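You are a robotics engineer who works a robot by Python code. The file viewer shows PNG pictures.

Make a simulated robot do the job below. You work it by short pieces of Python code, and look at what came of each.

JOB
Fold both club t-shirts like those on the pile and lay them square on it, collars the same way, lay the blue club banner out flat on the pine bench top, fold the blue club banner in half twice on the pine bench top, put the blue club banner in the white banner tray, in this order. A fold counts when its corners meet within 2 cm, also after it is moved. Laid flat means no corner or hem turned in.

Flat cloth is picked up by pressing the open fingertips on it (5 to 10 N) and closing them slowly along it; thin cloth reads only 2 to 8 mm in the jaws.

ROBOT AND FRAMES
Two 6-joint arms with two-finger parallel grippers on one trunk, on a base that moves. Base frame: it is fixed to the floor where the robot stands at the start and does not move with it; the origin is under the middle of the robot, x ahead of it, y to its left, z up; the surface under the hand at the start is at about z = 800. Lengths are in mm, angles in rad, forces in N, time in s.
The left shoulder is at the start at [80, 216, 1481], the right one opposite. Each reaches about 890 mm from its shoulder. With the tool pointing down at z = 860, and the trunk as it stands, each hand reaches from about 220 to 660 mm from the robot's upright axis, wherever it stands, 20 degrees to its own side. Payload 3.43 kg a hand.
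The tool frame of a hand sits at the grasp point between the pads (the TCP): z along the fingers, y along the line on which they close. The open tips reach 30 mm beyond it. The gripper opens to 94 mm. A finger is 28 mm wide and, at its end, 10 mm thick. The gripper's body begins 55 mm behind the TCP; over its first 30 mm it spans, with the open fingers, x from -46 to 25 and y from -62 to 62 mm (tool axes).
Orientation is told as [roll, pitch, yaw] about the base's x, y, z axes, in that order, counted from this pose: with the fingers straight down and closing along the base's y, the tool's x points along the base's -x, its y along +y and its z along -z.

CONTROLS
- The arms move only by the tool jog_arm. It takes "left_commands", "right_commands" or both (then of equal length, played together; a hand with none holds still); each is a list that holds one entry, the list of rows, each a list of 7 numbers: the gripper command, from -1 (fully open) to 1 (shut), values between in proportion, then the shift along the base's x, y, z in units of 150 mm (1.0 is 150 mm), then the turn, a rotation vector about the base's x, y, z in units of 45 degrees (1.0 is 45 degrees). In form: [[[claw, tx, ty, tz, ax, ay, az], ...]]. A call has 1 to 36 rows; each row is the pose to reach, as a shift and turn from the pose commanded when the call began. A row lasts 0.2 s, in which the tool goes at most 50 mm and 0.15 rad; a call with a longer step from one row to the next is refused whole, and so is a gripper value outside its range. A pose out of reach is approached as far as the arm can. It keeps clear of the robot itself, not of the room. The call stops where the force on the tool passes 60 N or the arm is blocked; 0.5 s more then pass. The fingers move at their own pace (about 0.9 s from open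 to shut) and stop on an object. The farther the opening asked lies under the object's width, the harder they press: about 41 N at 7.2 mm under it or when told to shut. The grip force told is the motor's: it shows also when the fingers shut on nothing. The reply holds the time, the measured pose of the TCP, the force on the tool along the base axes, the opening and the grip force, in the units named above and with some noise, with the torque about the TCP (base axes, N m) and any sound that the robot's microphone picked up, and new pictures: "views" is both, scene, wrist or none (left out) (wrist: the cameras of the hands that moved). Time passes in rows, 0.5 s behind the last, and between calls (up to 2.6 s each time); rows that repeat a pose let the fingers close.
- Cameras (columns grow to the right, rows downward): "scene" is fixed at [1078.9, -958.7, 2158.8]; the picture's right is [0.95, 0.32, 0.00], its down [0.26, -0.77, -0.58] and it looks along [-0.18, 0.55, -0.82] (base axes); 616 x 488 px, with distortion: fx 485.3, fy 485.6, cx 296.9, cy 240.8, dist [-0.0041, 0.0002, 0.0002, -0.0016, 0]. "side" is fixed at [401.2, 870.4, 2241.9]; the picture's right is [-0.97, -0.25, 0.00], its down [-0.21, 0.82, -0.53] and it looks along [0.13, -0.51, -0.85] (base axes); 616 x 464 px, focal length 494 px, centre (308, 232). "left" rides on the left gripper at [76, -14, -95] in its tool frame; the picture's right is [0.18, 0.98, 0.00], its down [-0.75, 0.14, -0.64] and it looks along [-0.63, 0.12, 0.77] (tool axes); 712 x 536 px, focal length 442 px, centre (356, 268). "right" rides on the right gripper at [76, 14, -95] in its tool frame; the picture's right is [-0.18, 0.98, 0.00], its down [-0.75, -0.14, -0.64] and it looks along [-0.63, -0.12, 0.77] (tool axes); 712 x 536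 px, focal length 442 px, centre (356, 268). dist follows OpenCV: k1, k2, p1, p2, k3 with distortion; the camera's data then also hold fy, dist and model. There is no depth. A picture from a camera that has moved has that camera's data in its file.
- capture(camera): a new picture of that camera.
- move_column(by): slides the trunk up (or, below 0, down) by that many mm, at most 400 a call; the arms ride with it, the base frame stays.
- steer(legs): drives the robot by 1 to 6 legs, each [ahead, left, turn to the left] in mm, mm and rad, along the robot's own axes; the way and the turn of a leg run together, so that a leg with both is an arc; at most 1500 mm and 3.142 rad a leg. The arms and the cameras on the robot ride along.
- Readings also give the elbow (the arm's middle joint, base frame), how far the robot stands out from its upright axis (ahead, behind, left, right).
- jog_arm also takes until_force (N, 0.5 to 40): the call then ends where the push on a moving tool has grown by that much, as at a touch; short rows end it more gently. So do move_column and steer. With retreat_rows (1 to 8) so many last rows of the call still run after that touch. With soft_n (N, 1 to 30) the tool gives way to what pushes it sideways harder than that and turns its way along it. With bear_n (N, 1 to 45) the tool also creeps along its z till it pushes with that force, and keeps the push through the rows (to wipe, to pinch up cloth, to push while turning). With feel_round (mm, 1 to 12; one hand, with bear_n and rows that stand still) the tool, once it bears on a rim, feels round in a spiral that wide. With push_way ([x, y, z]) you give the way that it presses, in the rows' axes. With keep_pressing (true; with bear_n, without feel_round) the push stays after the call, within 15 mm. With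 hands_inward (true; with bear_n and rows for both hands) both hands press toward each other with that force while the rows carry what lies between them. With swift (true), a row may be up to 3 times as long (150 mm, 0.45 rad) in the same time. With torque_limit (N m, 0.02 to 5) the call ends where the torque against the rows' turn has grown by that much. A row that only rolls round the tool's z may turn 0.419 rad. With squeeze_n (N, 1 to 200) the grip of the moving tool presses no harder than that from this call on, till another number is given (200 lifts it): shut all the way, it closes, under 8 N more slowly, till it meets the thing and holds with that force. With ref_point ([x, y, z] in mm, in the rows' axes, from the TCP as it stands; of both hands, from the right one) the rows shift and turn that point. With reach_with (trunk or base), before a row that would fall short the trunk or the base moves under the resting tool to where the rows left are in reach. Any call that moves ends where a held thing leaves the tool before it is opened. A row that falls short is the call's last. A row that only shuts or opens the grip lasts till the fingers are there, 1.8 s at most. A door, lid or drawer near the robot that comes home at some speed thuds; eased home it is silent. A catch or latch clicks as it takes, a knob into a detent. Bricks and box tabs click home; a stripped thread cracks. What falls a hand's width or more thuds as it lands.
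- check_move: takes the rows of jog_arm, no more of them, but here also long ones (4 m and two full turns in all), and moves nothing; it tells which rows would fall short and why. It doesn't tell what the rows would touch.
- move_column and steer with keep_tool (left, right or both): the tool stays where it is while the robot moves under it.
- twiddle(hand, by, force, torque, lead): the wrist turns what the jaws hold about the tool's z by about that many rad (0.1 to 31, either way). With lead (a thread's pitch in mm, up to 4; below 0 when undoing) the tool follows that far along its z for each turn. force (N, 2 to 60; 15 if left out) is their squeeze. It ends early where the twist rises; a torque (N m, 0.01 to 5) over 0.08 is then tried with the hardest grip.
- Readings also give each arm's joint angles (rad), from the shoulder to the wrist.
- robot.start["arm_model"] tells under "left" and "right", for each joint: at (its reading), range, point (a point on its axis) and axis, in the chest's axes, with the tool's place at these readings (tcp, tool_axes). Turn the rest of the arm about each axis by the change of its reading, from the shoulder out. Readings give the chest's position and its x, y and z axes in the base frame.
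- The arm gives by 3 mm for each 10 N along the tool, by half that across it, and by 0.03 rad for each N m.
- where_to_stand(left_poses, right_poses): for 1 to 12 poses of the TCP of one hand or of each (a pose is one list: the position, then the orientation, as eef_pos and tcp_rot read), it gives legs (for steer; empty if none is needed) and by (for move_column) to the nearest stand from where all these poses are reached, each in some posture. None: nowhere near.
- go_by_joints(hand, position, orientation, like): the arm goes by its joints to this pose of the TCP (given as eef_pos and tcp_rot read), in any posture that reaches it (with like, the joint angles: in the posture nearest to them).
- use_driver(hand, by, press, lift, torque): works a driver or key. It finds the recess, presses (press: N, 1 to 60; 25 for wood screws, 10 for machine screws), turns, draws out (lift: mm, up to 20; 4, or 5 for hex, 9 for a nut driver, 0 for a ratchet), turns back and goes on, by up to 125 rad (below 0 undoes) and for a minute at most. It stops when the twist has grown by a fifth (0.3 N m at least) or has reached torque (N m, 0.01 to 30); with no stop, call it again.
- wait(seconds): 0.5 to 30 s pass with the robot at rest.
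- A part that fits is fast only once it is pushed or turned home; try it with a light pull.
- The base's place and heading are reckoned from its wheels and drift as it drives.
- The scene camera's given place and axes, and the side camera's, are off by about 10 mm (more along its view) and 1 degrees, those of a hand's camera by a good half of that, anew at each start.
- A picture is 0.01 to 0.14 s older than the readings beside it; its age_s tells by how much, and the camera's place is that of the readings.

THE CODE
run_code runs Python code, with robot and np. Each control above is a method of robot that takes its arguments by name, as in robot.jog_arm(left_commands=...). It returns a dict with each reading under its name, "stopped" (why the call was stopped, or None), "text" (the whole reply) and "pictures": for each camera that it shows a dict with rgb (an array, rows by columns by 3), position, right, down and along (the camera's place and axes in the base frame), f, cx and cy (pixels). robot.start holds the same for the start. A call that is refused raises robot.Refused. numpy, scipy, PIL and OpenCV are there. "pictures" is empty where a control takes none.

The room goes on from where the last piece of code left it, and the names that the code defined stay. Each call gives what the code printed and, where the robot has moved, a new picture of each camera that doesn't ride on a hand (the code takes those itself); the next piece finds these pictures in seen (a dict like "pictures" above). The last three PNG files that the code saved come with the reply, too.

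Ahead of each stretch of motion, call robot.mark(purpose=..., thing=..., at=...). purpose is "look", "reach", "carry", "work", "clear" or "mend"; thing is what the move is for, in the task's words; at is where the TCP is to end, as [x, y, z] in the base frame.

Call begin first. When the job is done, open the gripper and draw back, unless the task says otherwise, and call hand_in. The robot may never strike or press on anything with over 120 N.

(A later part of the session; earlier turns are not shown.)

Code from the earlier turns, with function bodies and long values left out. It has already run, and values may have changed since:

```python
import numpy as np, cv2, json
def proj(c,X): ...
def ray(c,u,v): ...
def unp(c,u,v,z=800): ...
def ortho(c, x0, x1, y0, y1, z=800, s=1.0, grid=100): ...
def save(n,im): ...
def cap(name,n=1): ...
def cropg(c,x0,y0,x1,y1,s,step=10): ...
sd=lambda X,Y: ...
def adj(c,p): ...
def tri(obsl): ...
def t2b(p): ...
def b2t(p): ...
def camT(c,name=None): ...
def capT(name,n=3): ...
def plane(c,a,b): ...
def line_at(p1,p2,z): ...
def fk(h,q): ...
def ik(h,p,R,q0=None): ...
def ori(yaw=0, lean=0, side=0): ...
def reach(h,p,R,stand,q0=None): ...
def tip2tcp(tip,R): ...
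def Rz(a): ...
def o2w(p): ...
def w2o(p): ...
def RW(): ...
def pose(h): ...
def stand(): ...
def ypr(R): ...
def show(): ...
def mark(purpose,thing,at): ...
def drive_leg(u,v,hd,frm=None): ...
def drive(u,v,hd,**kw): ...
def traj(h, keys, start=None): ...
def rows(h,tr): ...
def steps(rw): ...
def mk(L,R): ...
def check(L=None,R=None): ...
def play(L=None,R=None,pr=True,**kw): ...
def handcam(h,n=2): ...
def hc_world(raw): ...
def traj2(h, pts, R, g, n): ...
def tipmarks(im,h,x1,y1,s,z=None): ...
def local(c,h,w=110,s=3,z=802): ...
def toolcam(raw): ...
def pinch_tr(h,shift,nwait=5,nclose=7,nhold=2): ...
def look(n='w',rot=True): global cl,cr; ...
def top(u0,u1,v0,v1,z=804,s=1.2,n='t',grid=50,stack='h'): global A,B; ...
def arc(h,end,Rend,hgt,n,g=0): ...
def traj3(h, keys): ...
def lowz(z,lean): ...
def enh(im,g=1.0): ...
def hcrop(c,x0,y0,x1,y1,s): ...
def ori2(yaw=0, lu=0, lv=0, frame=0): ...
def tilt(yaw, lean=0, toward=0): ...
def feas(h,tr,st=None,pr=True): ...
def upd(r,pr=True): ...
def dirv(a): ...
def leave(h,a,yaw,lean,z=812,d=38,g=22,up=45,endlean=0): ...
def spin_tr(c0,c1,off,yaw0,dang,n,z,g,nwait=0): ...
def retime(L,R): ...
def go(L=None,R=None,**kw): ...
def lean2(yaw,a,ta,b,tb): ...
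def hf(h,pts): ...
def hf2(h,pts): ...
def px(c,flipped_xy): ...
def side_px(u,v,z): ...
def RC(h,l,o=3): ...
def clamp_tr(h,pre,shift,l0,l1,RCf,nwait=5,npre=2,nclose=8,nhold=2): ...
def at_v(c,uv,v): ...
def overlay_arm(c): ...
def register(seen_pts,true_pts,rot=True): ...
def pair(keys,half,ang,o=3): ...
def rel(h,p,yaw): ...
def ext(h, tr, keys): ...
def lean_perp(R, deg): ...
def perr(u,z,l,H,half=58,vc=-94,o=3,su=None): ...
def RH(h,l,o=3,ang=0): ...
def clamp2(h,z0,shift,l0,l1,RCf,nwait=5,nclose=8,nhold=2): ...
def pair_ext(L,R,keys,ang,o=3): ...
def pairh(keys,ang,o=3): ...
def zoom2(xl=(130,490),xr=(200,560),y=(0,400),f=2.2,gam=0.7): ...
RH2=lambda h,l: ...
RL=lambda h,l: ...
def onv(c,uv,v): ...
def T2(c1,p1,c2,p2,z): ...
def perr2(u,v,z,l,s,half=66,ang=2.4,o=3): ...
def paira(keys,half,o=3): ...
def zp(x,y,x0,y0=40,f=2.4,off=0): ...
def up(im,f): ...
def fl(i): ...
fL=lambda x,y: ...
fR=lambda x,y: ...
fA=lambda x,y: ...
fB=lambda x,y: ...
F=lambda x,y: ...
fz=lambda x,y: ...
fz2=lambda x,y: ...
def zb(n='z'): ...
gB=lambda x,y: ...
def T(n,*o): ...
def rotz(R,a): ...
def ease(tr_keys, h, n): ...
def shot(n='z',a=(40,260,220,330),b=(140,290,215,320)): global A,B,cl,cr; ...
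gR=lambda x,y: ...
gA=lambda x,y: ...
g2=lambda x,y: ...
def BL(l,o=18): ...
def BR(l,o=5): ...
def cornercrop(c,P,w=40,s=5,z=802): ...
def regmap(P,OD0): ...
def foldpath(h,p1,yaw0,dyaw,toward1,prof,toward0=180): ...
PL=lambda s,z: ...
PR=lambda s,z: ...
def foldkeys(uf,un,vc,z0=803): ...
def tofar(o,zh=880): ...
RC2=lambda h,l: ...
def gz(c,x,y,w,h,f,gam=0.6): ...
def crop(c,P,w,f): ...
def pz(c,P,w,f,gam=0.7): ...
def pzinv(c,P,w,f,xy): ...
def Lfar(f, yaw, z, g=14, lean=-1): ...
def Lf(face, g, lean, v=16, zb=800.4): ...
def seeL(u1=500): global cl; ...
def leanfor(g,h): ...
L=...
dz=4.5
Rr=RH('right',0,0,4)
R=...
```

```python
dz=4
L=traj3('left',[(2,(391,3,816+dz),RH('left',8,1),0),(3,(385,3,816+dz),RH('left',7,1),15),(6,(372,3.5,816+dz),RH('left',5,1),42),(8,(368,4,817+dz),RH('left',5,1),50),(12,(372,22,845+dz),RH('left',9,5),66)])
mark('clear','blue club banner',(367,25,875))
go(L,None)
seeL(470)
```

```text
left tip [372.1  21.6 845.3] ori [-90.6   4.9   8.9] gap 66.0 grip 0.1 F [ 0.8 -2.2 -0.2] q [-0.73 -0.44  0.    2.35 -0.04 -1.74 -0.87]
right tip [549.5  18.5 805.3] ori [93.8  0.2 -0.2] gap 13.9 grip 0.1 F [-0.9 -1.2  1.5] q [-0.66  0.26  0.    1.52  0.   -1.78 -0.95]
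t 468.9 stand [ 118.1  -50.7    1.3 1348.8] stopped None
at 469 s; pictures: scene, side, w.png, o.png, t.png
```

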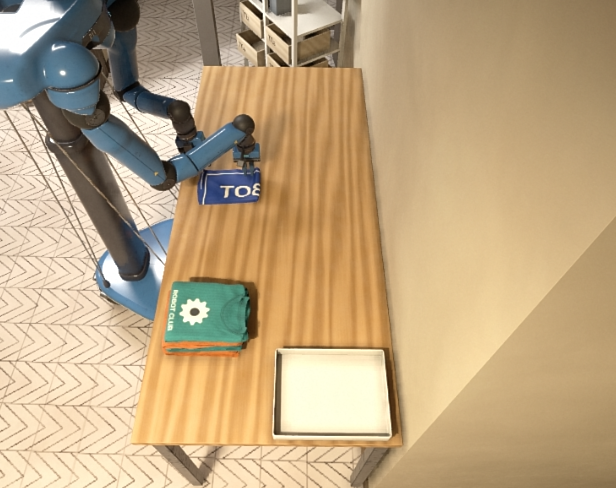

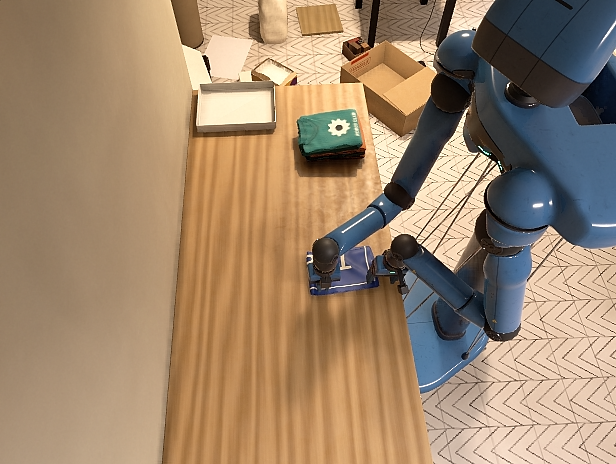

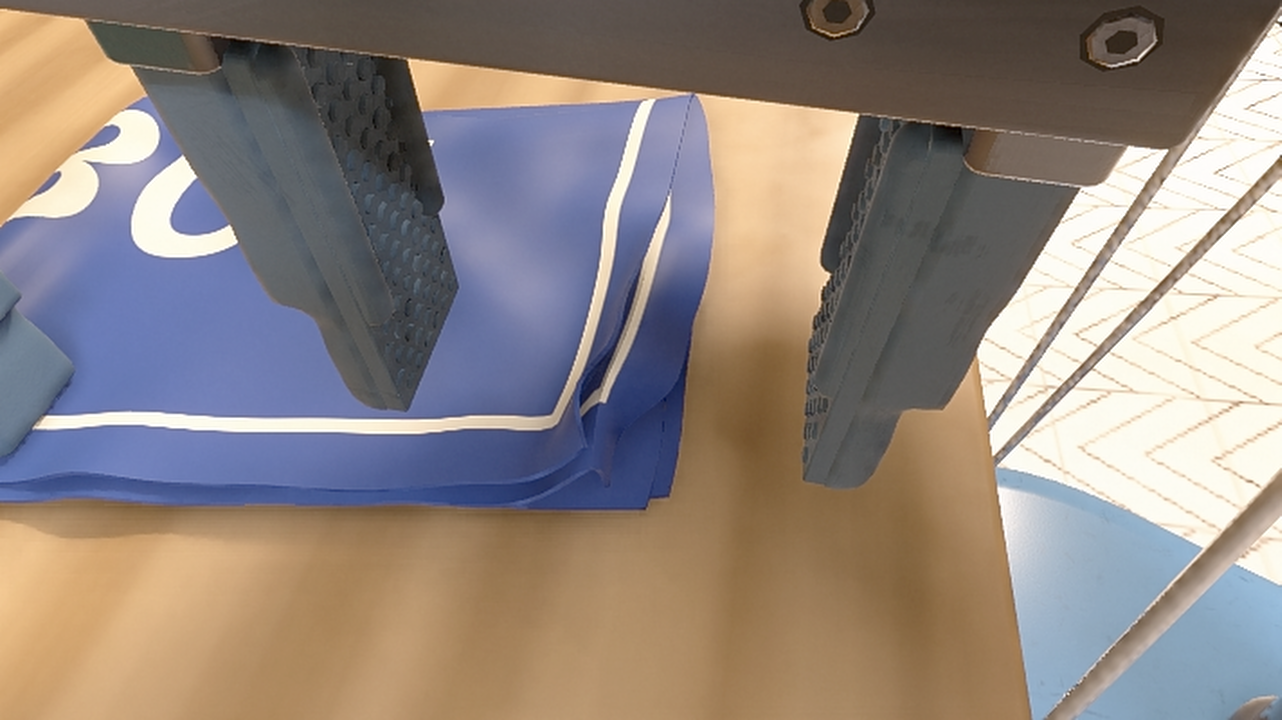

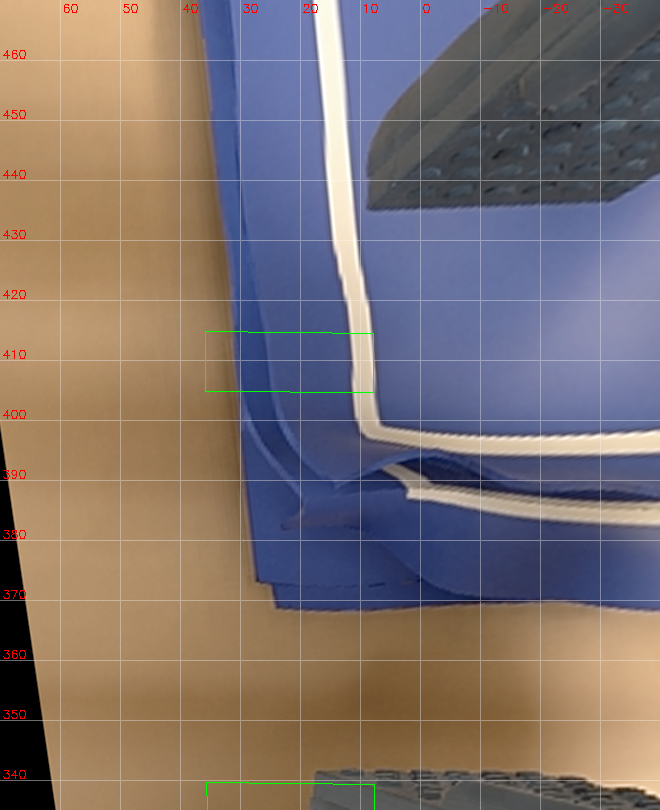

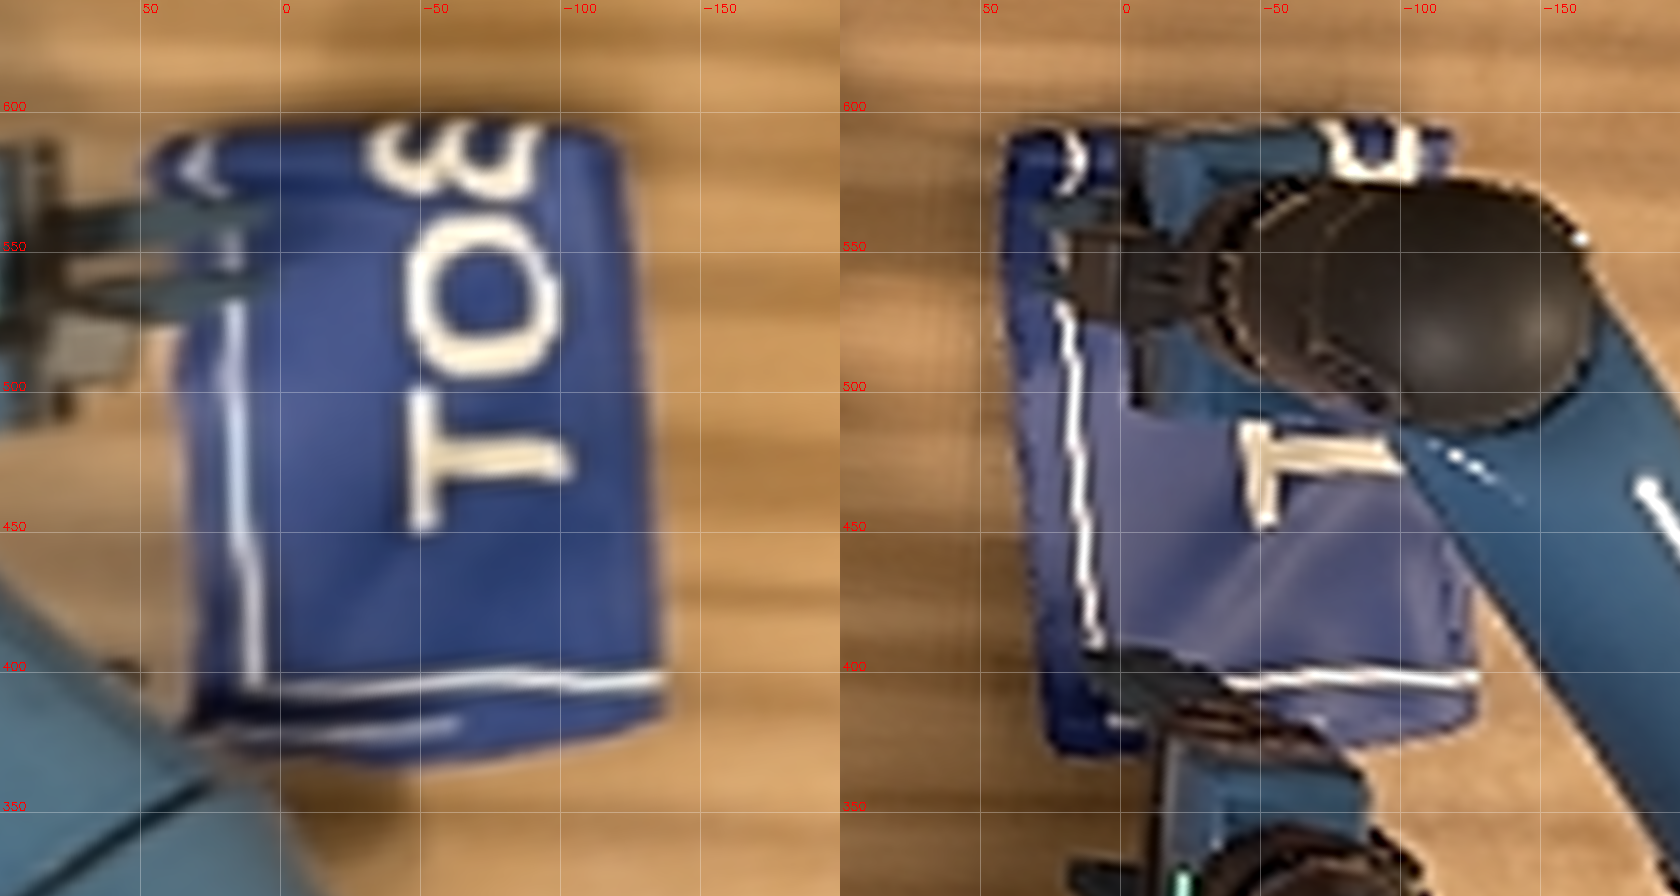

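```python
show()
```

```text
left tip [372.1  21.6 845.3] ori [-90.6   4.9   8.9] gap 66.0 grip 0.1 F [ 0.8 -2.2 -0.2] q [-0.73 -0.44  0.    2.35 -0.04 -1.74 -0.87]
right tip [549.5  18.5 805.3] ori [93.8  0.2 -0.2] gap 13.9 grip 0.1 F [-0.9 -1.2  1.5] q [-0.66  0.26  0.    1.52  0.   -1.78 -0.95]
t 468.9 stand [ 118.1  -50.7    1.3 1348.8] stopped None
at 469 s; pictures: none, as the robot has not moved
```

```python
seeL(500)
```

```text
at 469 s; pictures: w.png, o.png, t.png
```

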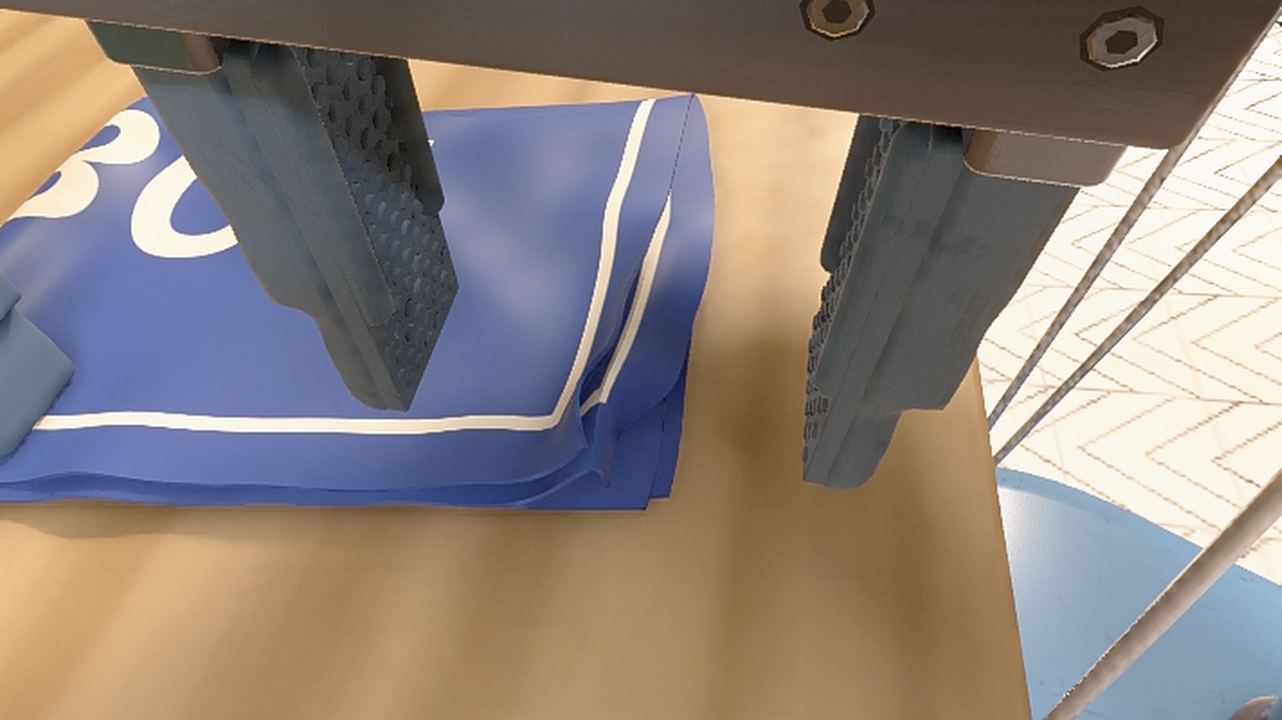

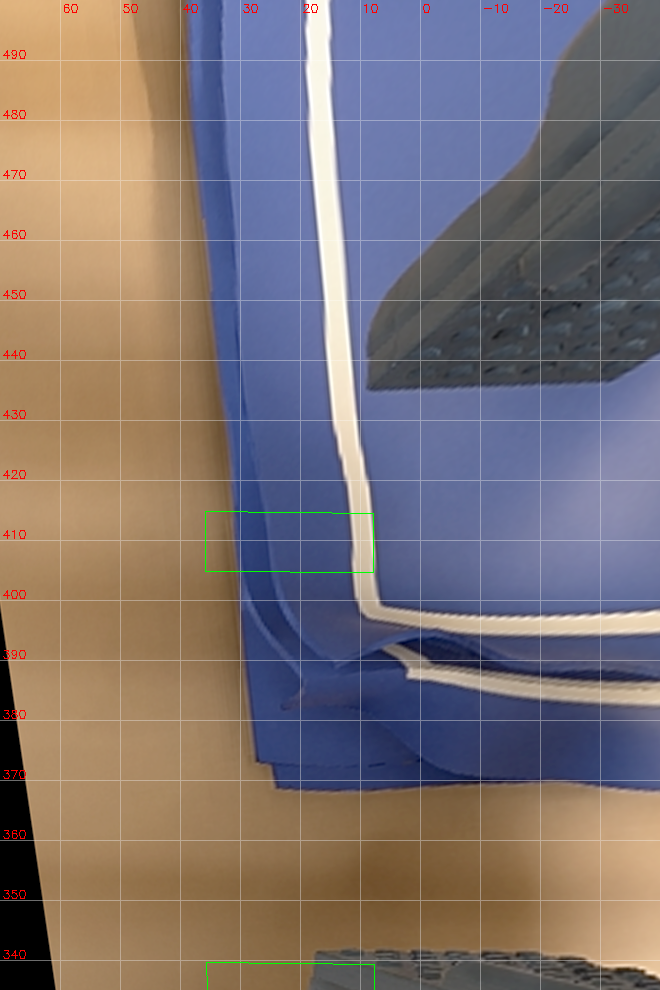

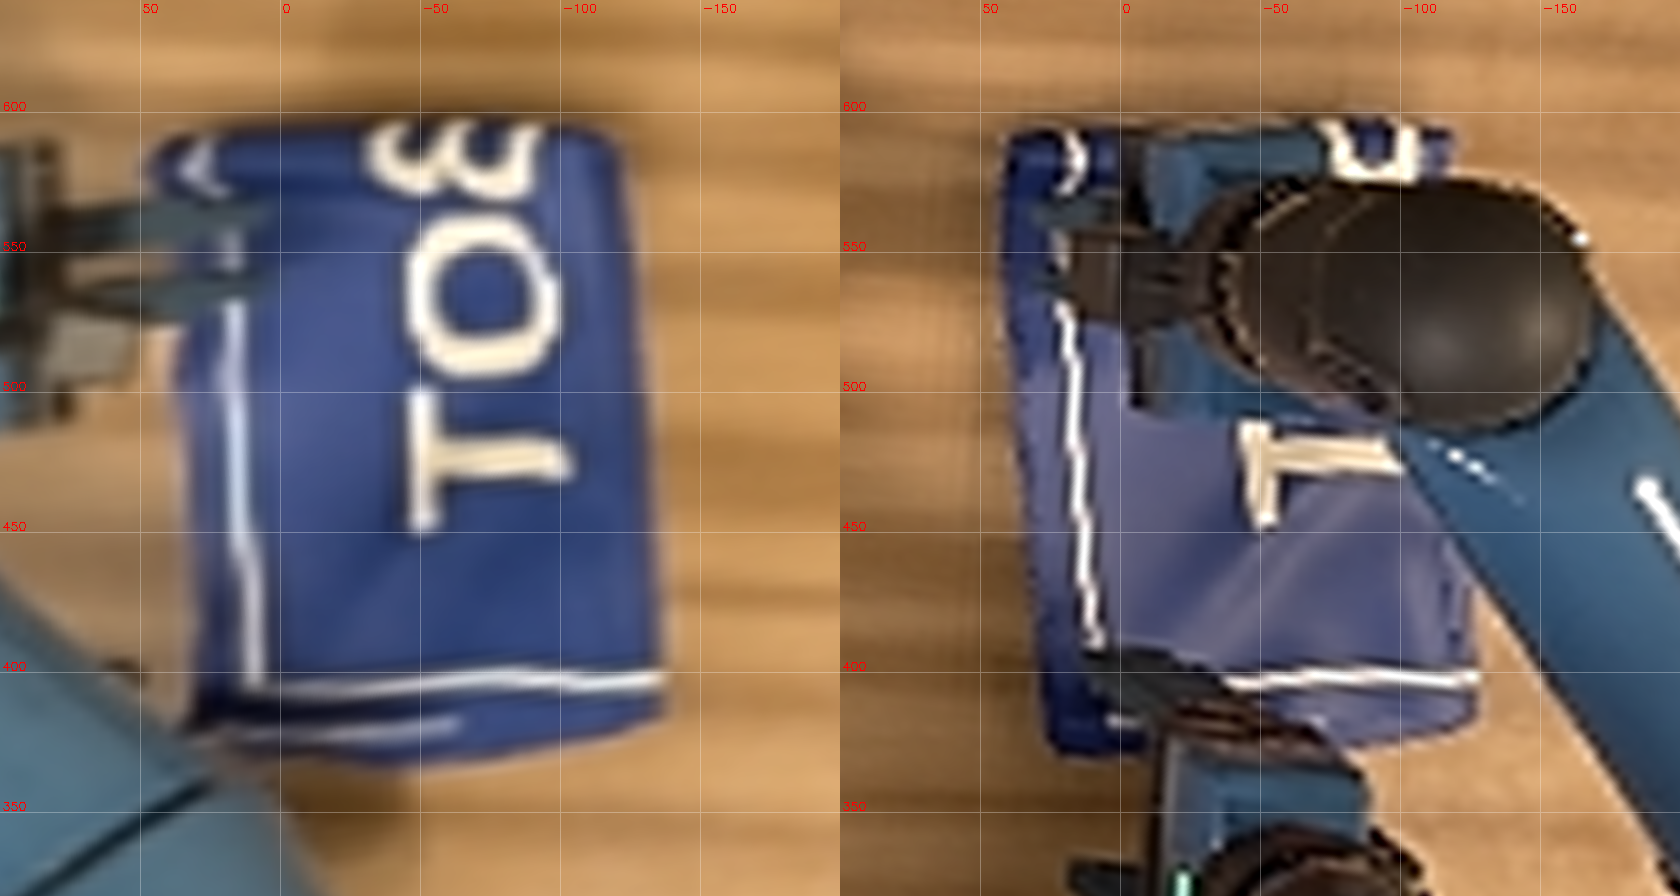

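```python
cl=handcam('left',4); cr=handcam('right',3)
save('a',gz(cl,270,170,140,130,8,0.6))
save('b',np.hstack([gz(cr,0,0,712,400,1.8,0.7)]))
print(cl['position'],cr['position'])
A=capT('scene',4);B=capT('side',4)
def rawz(c,P,w,f,gam=0.7):
    x,y=proj(c,np.array(P,float)).astype(int); im=c['rgb'][y-w:y+w,x-w:x+w]
    return up((255*(im/255.)**gam).astype(np.uint8),f)
save('c',np.hstack([rawz(A,(385,15,810),25,14),rawz(B,(385,15,810),25,14)]))
print(A['position'],B['position'])
```

```text
[339.05450195 103.89194479 956.4061946 ] [540.95436926 -64.24174823 933.51531624]
[  734.6179889  -1236.55013606  2159.51827647] [ 650.60792756  699.2699281  2244.76472354]
at 469 s; pictures: a.png, b.png, c.png
```

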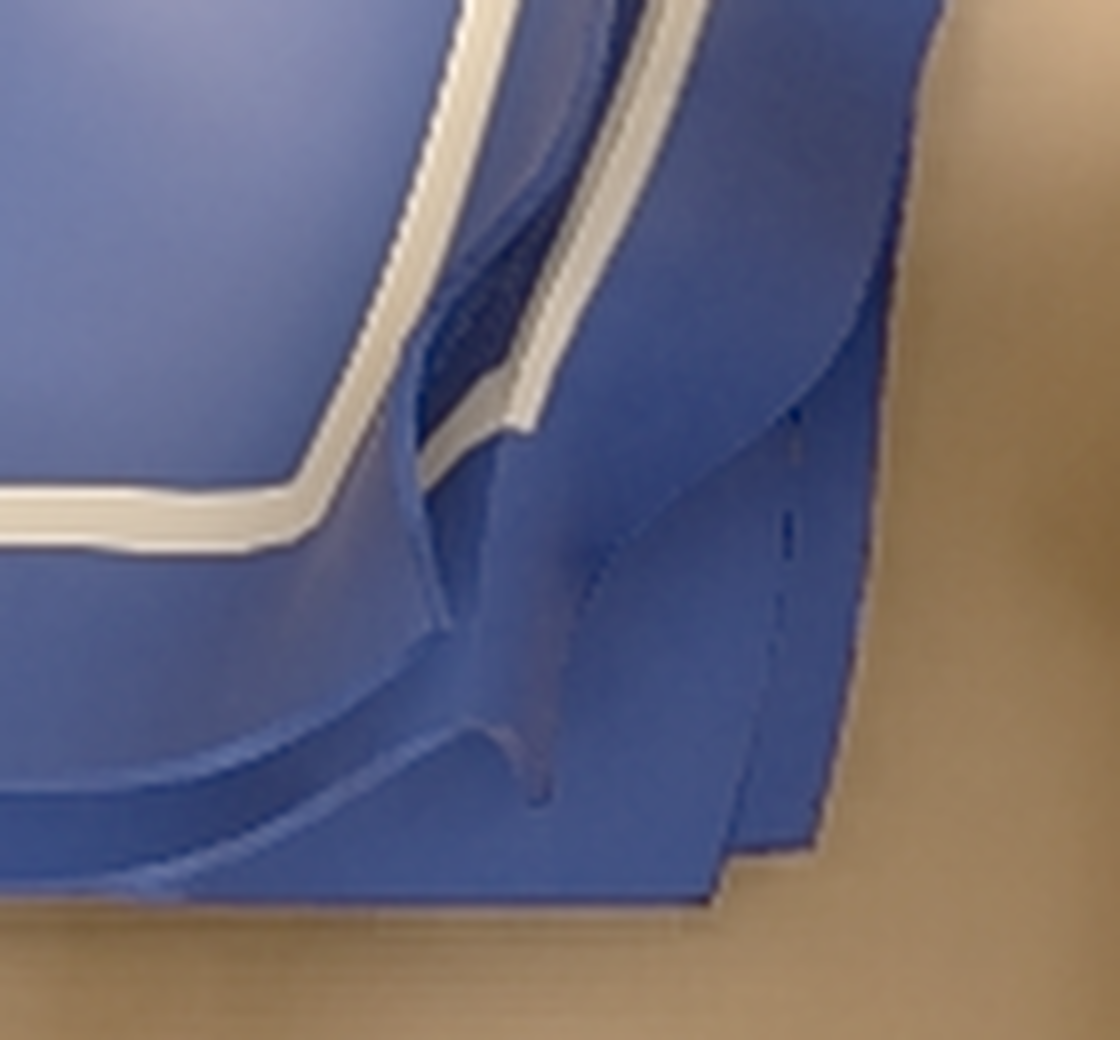

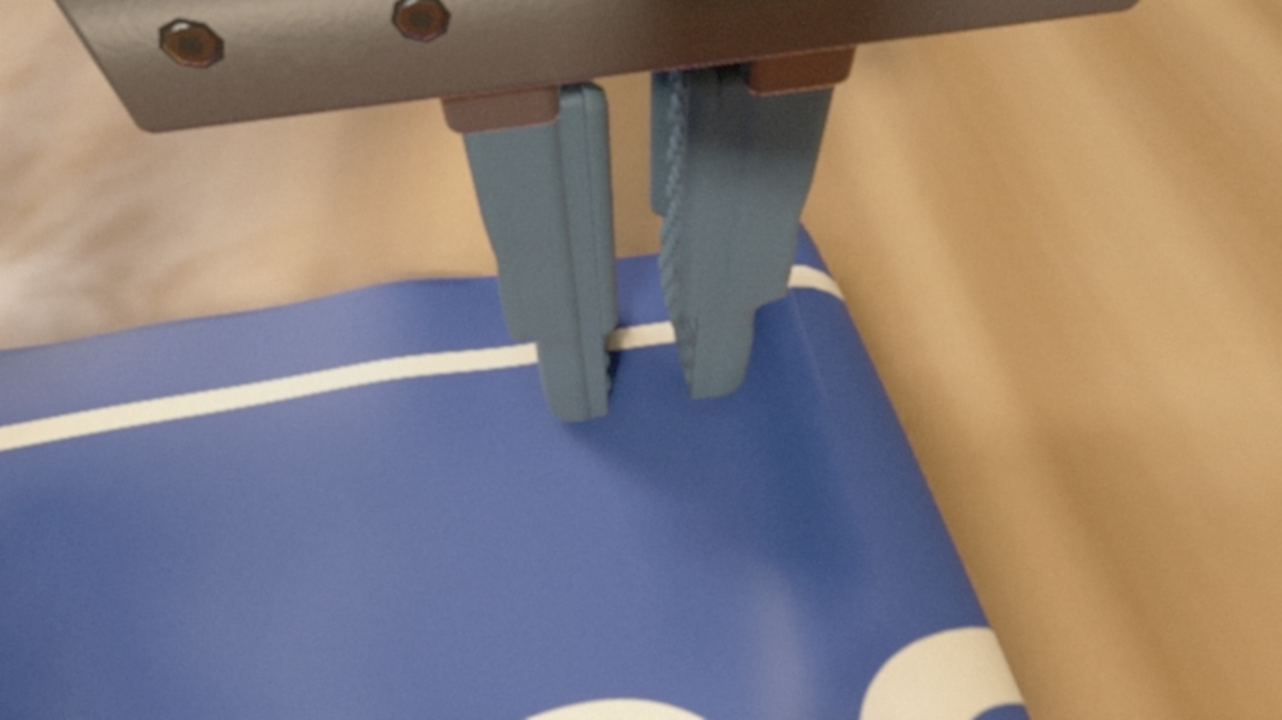

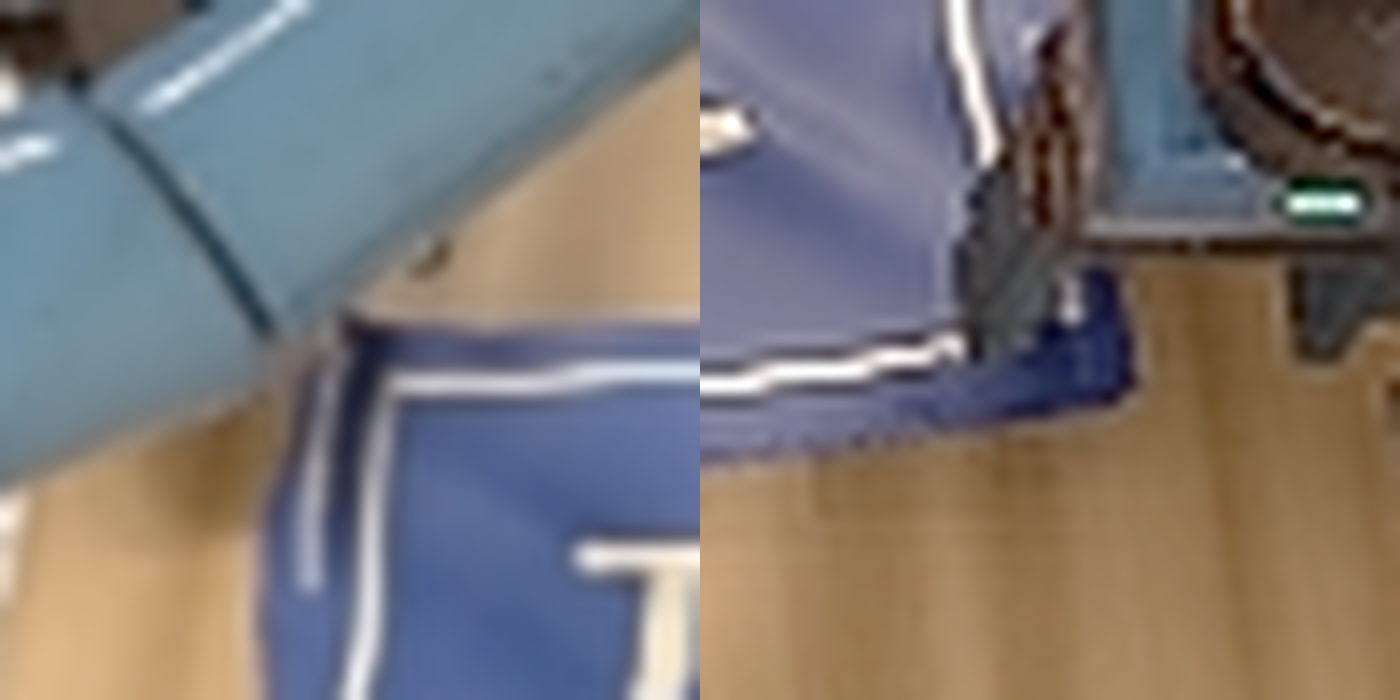

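```python
c_prev=cl
mark('reach','blue club banner',(376,-26,828))
L=ease(((376,-26,828),RH('left',5,0,0),0),'left',7)
go(L,None); show()
cl=handcam('left',4); print(cl['position'])
save('a',np.hstack([pz(c_prev,(384,12,812),70,5,0.6),pz(cl,(384,12,812),70,5,0.6)]))
a=ortho(cl,335,450,-40,70,z=804,s=6,grid=10); save('o',tipmarks((255*(a/255.)**0.7).astype(np.uint8),'left',450,70,6))
```

```text
left tip [376.1 -26.  828. ] ori [-90.1  -0.1   4.9] gap 0.0 grip 31.5 F [1.6 0.2 0.4] q [-0.89 -0.26  0.    2.18 -0.07 -1.86 -0.73]
right tip [549.5  18.5 805.2] ori [93.8  0.2 -0.2] gap 13.9 grip 0.0 F [-0.8 -1.1  1.7] q [-0.66  0.26  0.    1.52  0.   -1.78 -0.95]
t 470.7 stand [ 118.1  -50.7    1.3 1348.8] stopped None
left tip [376.1 -26.  828. ] ori [-90.1  -0.1   4.9] gap 0.0 grip 31.5 F [1.6 0.2 0.4] q [-0.89 -0.26  0.    2.18 -0.07 -1.86 -0.73]
right tip [549.5  18.5 805.2] ori [93.8  0.2 -0.2] gap 13.9 grip 0.0 F [-0.8 -1.1  1.7] q [-0.66  0.26  0.    1.52  0.   -1.78 -0.95]
t 470.7 stand [ 118.1  -50.7    1.3 1348.8] stopped None
[350.59945416  45.72449739 947.97338309]
at 471 s; pictures: scene, side, a.png, o.png
```

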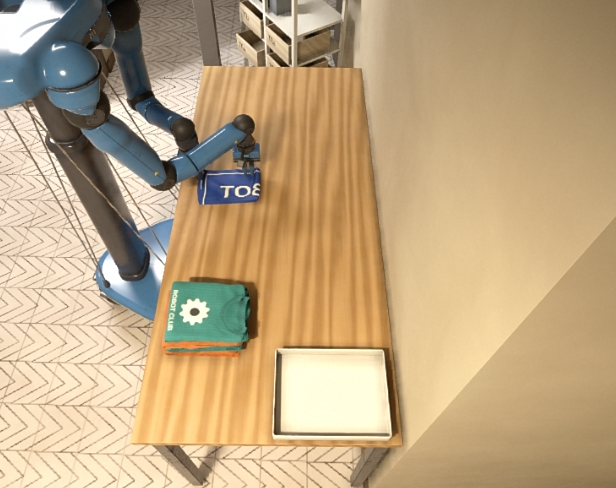

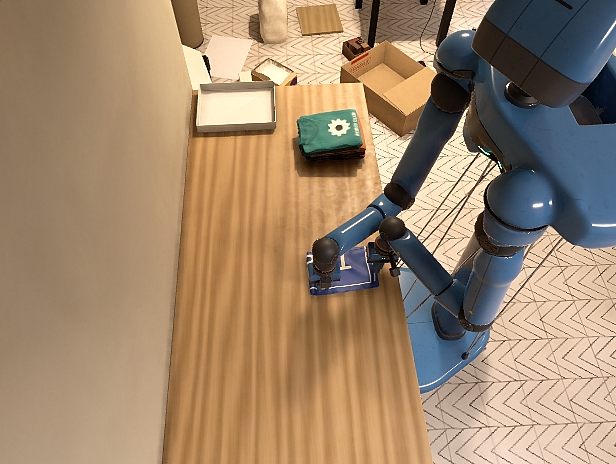

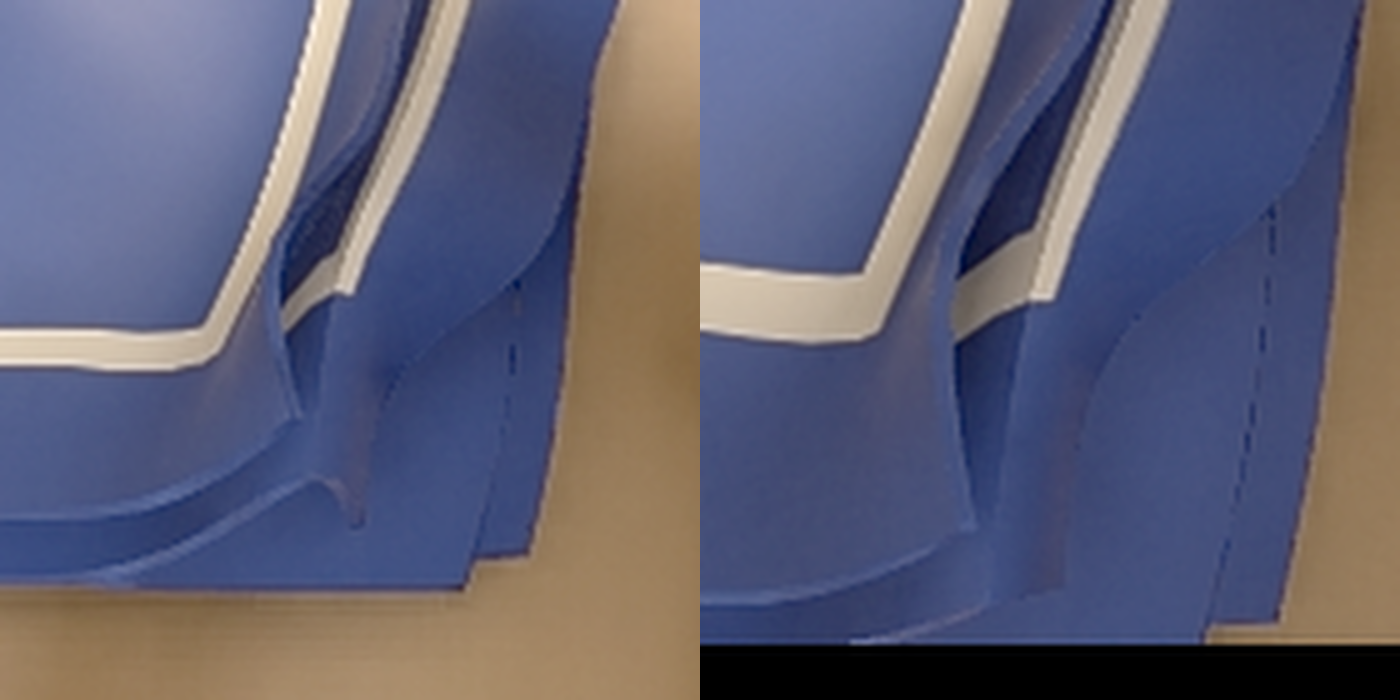

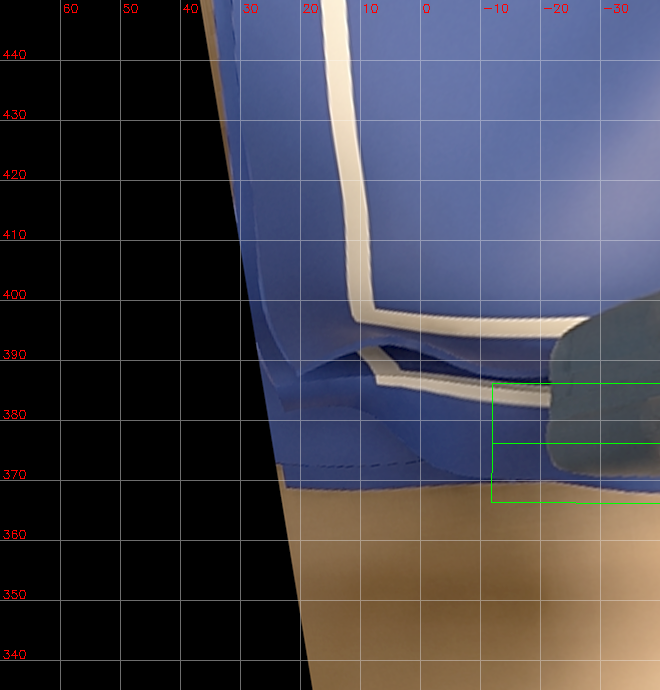

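```python
P=(384,12,812)
pts={'L1':((527,554),(1279,622)),'L2':((466,588),None),'L3tip':((357,524),(1061,586)),'L4tip':((298,416),(974,528)),
'L3stripe':((353,293),(1053,298)),'L3stripe_in':((337,253),(1037,230)),'L4stripe':((216,356),(882,328)),'L4stripe_in':((204,323),(864,274)),'L3ridge':((310,477),(992,596)),'L4bulge':((275,255),(947,295))}
for k,(a,b) in pts.items():
    if b is None: continue
    X,e=tri([(c_prev,pzinv(c_prev,P,70,5,a)),(cl,pzinv(cl,P,70,5,(b[0]-700,b[1])))])
    print(k,X.round(1),e)
```

```text
L1 [369.4  21.7 799.7] [0.5, 0.7]
L3tip [382.   22.5 803.4] [0.9, 1.2]
L4tip [383.7  23.2 819.6] [0.6, 0.8]
L3stripe [383.   10.6 816.7] [0.2, 0.2]
L3stripe_in [384.9   7.  816.7] [0.4, 0.5]
L4stripe [395.5  11.4 807.6] [0.8, 1.1]
L4stripe_in [397.4   8.6 807.8] [0.5, 0.6]
L3ridge [383.   25.5 815.1] [0.8, 1.0]
L4bulge [386.7  13.6 825.4] [0.4, 0.6]
at 471 s; pictures: none, as the robot has not moved
```

```python
def padrow(u,v,zlow,o,l=1):
    R=RH('left',l,o,0); dz=abs(R[2,0])*14+abs(R[2,1])*10
    return (np.array([u,v,zlow+dz]),R,0)
for o in (-15,-12,-8,-4):
    L=ease(padrow(372,-20,805.8,o),'left',6)
    Lr,Rr=retime(L,None); r=robot.check_move(**mk(Lr,Rr)); print(o,r['text'][:200])
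```

```text
-15 left hand would fall short: row 3, 4, 5, 6 (row 3: the arm would meet the other arm; short by 6.0 mm and 0.087 rad; the last pose is in reach with the trunk moved by 150.0 mm; with reach_with the robo
-12 left hand would fall short: row 3, 4, 5, 6 (row 3: the arm would meet the other arm; short by 6.0 mm and 0.052 rad; the last pose is in reach with the trunk moved by 150.0 mm; with reach_with the robo
-8 left hand would fall short: row 3, 4, 5, 6 (row 3: the arm would meet the other arm; short by 3.0 mm and 0.017 rad; the last pose is in reach with the trunk moved by 100.0 mm; with reach_with the robo
-4 left hand would fall short: row 5, 6 (row 5: the arm would meet the other arm; short by 7.0 mm and 0.035 rad; the last pose is in reach with the trunk moved by 100.0 mm; with reach_with the robot look
at 471 s; pictures: scene, side
```

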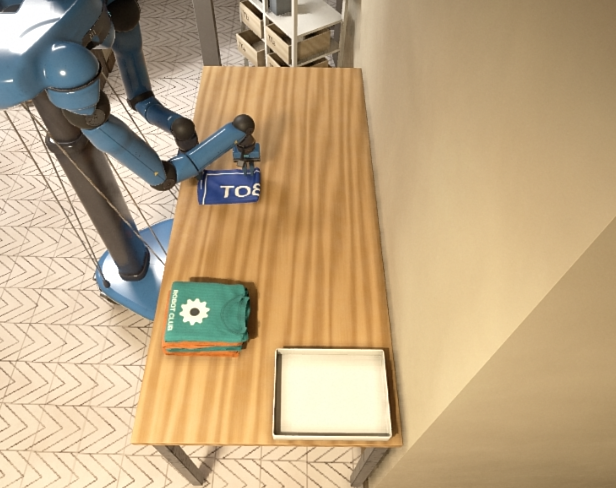

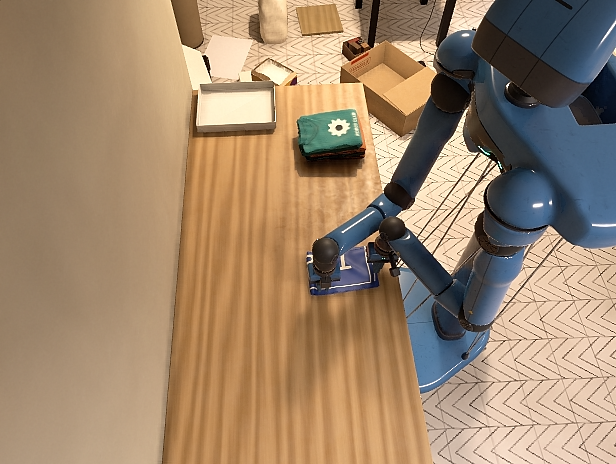

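```python
mark('work','blue club banner',(372,-18,806.3))
L=ease(padrow(372,-18,805.8,0,3),'left',6)
go(L,None)
def seeC(P=(384,8,810),w=110,f=4,u1=450):
    global cl
    cl=handcam('left',3)
    save('a',pz(cl,P,w,f,0.6))
    a=ortho(cl,335,u1,-50,70,z=804,s=6,grid=10); save('o',tipmarks((255*(a/255.)**0.7).astype(np.uint8),'left',u1,70,6))
seeC()
```

```text
left tip [371.5 -18.1 806. ] ori [-90.   -0.    3.3] gap 0.0 grip 31.9 F [ 1.4 -0.4  1.4] q [-0.86 -0.29  0.    2.13 -0.04 -1.8  -0.74]
right tip [549.5  18.5 805.2] ori [93.8  0.2 -0.2] gap 13.9 grip 0.0 F [-0.7 -1.1  1.8] q [-0.66  0.26  0.    1.52  0.   -1.78 -0.95]
t 472.3 stand [ 118.1  -50.7    1.3 1348.8] stopped None
at 472 s; pictures: scene, side, a.png, o.png
```

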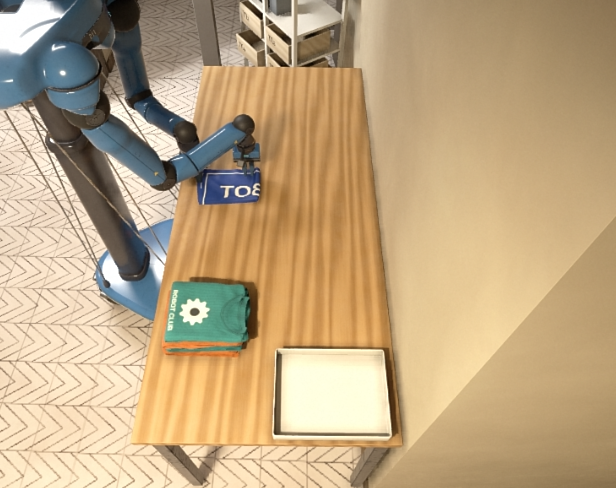

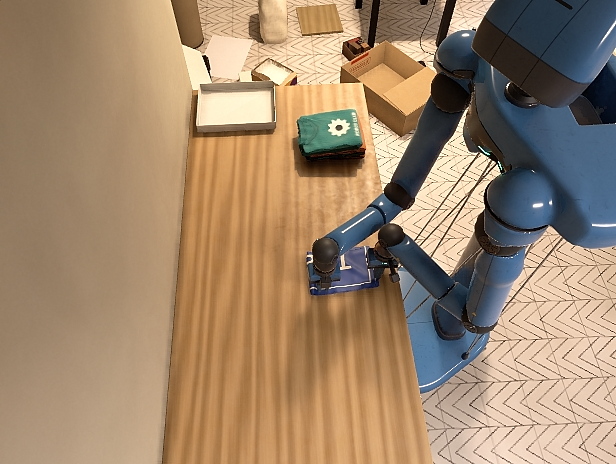

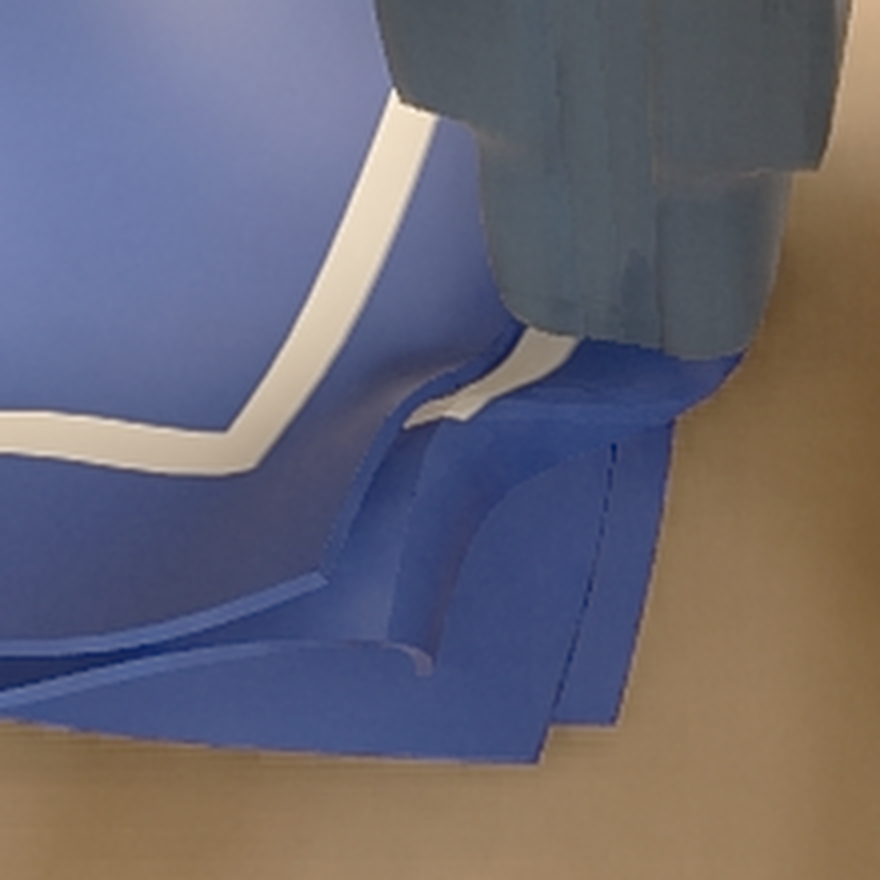

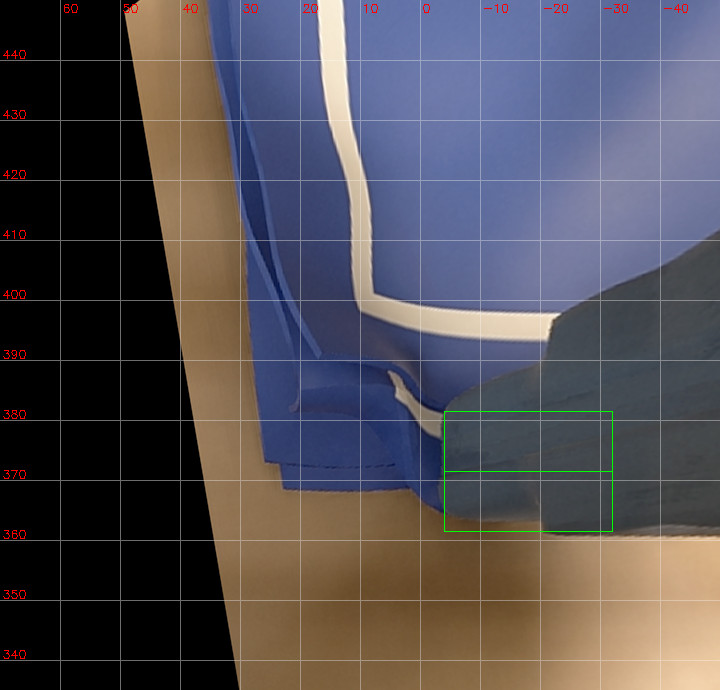

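```python
mark('mend','blue club banner',(366,20,813))
R3=RH('left',3,0,0)
L=traj3('left',[(2,(370,-17,815),R3,0),(4,(364,0,821),R3,0),(6,(363,17,819),R3,0),(8,(366,20,813),R3,0)])
go(L,None); seeC(P=(386,12,810))
```

```text
left tip [366.1  20.8 813.5] ori [-90.    0.    2.8] gap 0.0 grip 31.9 F [ 0.6 -1.3  0.2] q [-0.75 -0.37  0.    2.22 -0.03 -1.81 -0.85]
right tip [549.5  18.6 805.2] ori [93.8  0.2 -0.2] gap 13.9 grip 0.1 F [-0.9 -1.2  1.5] q [-0.66  0.26  0.    1.52  0.   -1.78 -0.95]
t 474.2 stand [ 118.1  -50.7    1.3 1348.8] stopped None
at 474 s; pictures: scene, side, a.png, o.png
```

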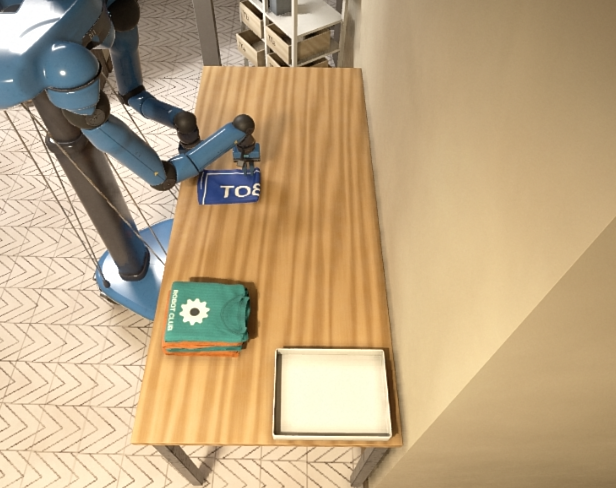

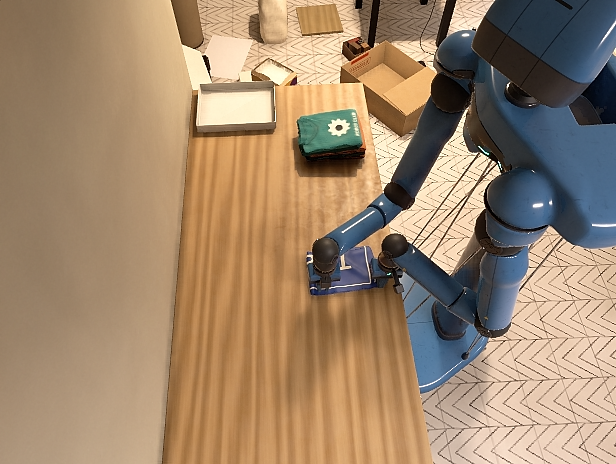

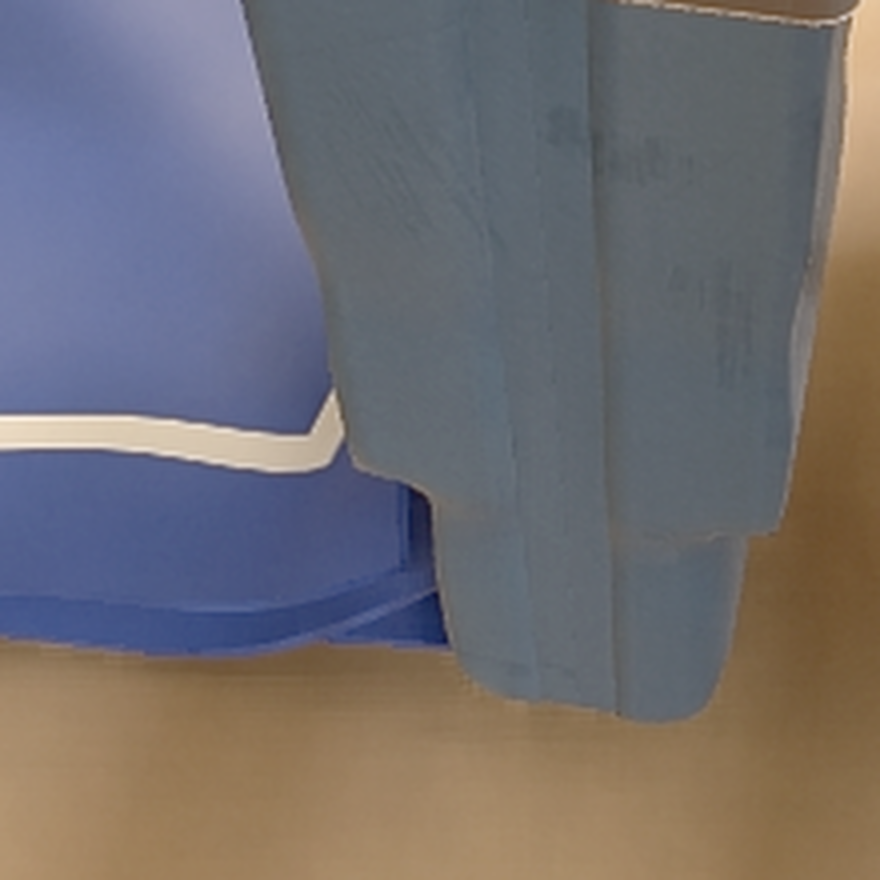

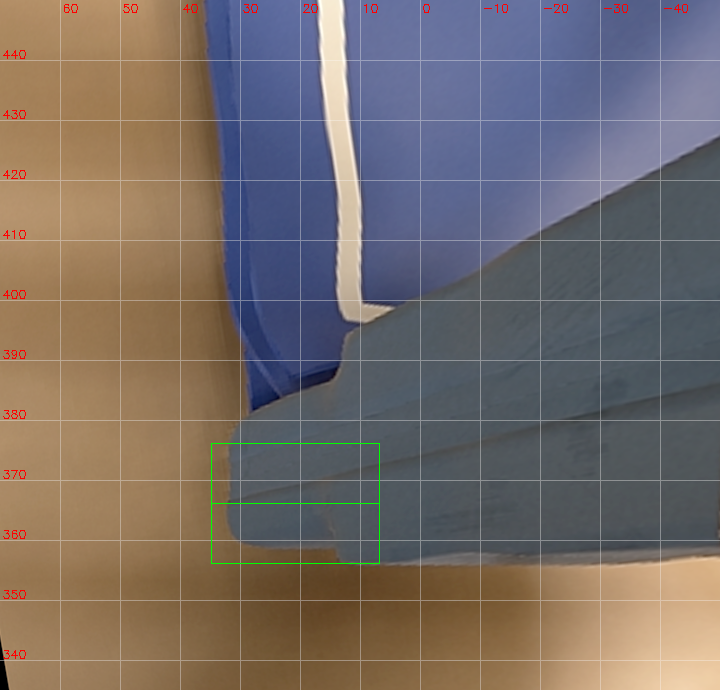

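```python
R2=RH('left',2,0,0)
L=traj3('left',[(2,(366,20,811.8),R2,10+2.5),(7,(366,20,809),R2,32),(8,(366,20,809),R2,32)])
go(L,None); seeC(P=(384,14,810),w=90,f=5)
```

```text
left tip [365.6  19.5 808.9] ori [-90.2   0.1   2.1] gap 32.0 grip 0.1 F [ 1.4 -0.5  0.9] q [-0.75 -0.37  0.    2.2  -0.02 -1.8  -0.85]
right tip [549.5  18.6 805.2] ori [93.8  0.2 -0.2] gap 13.9 grip 0.2 F [-0.7 -1.1  1.8] q [-0.66  0.26  0.    1.52  0.   -1.78 -0.95]
t 476.1 stand [ 118.1  -50.7    1.3 1348.8] stopped None
at 476 s; pictures: scene, side, a.png, o.png
```

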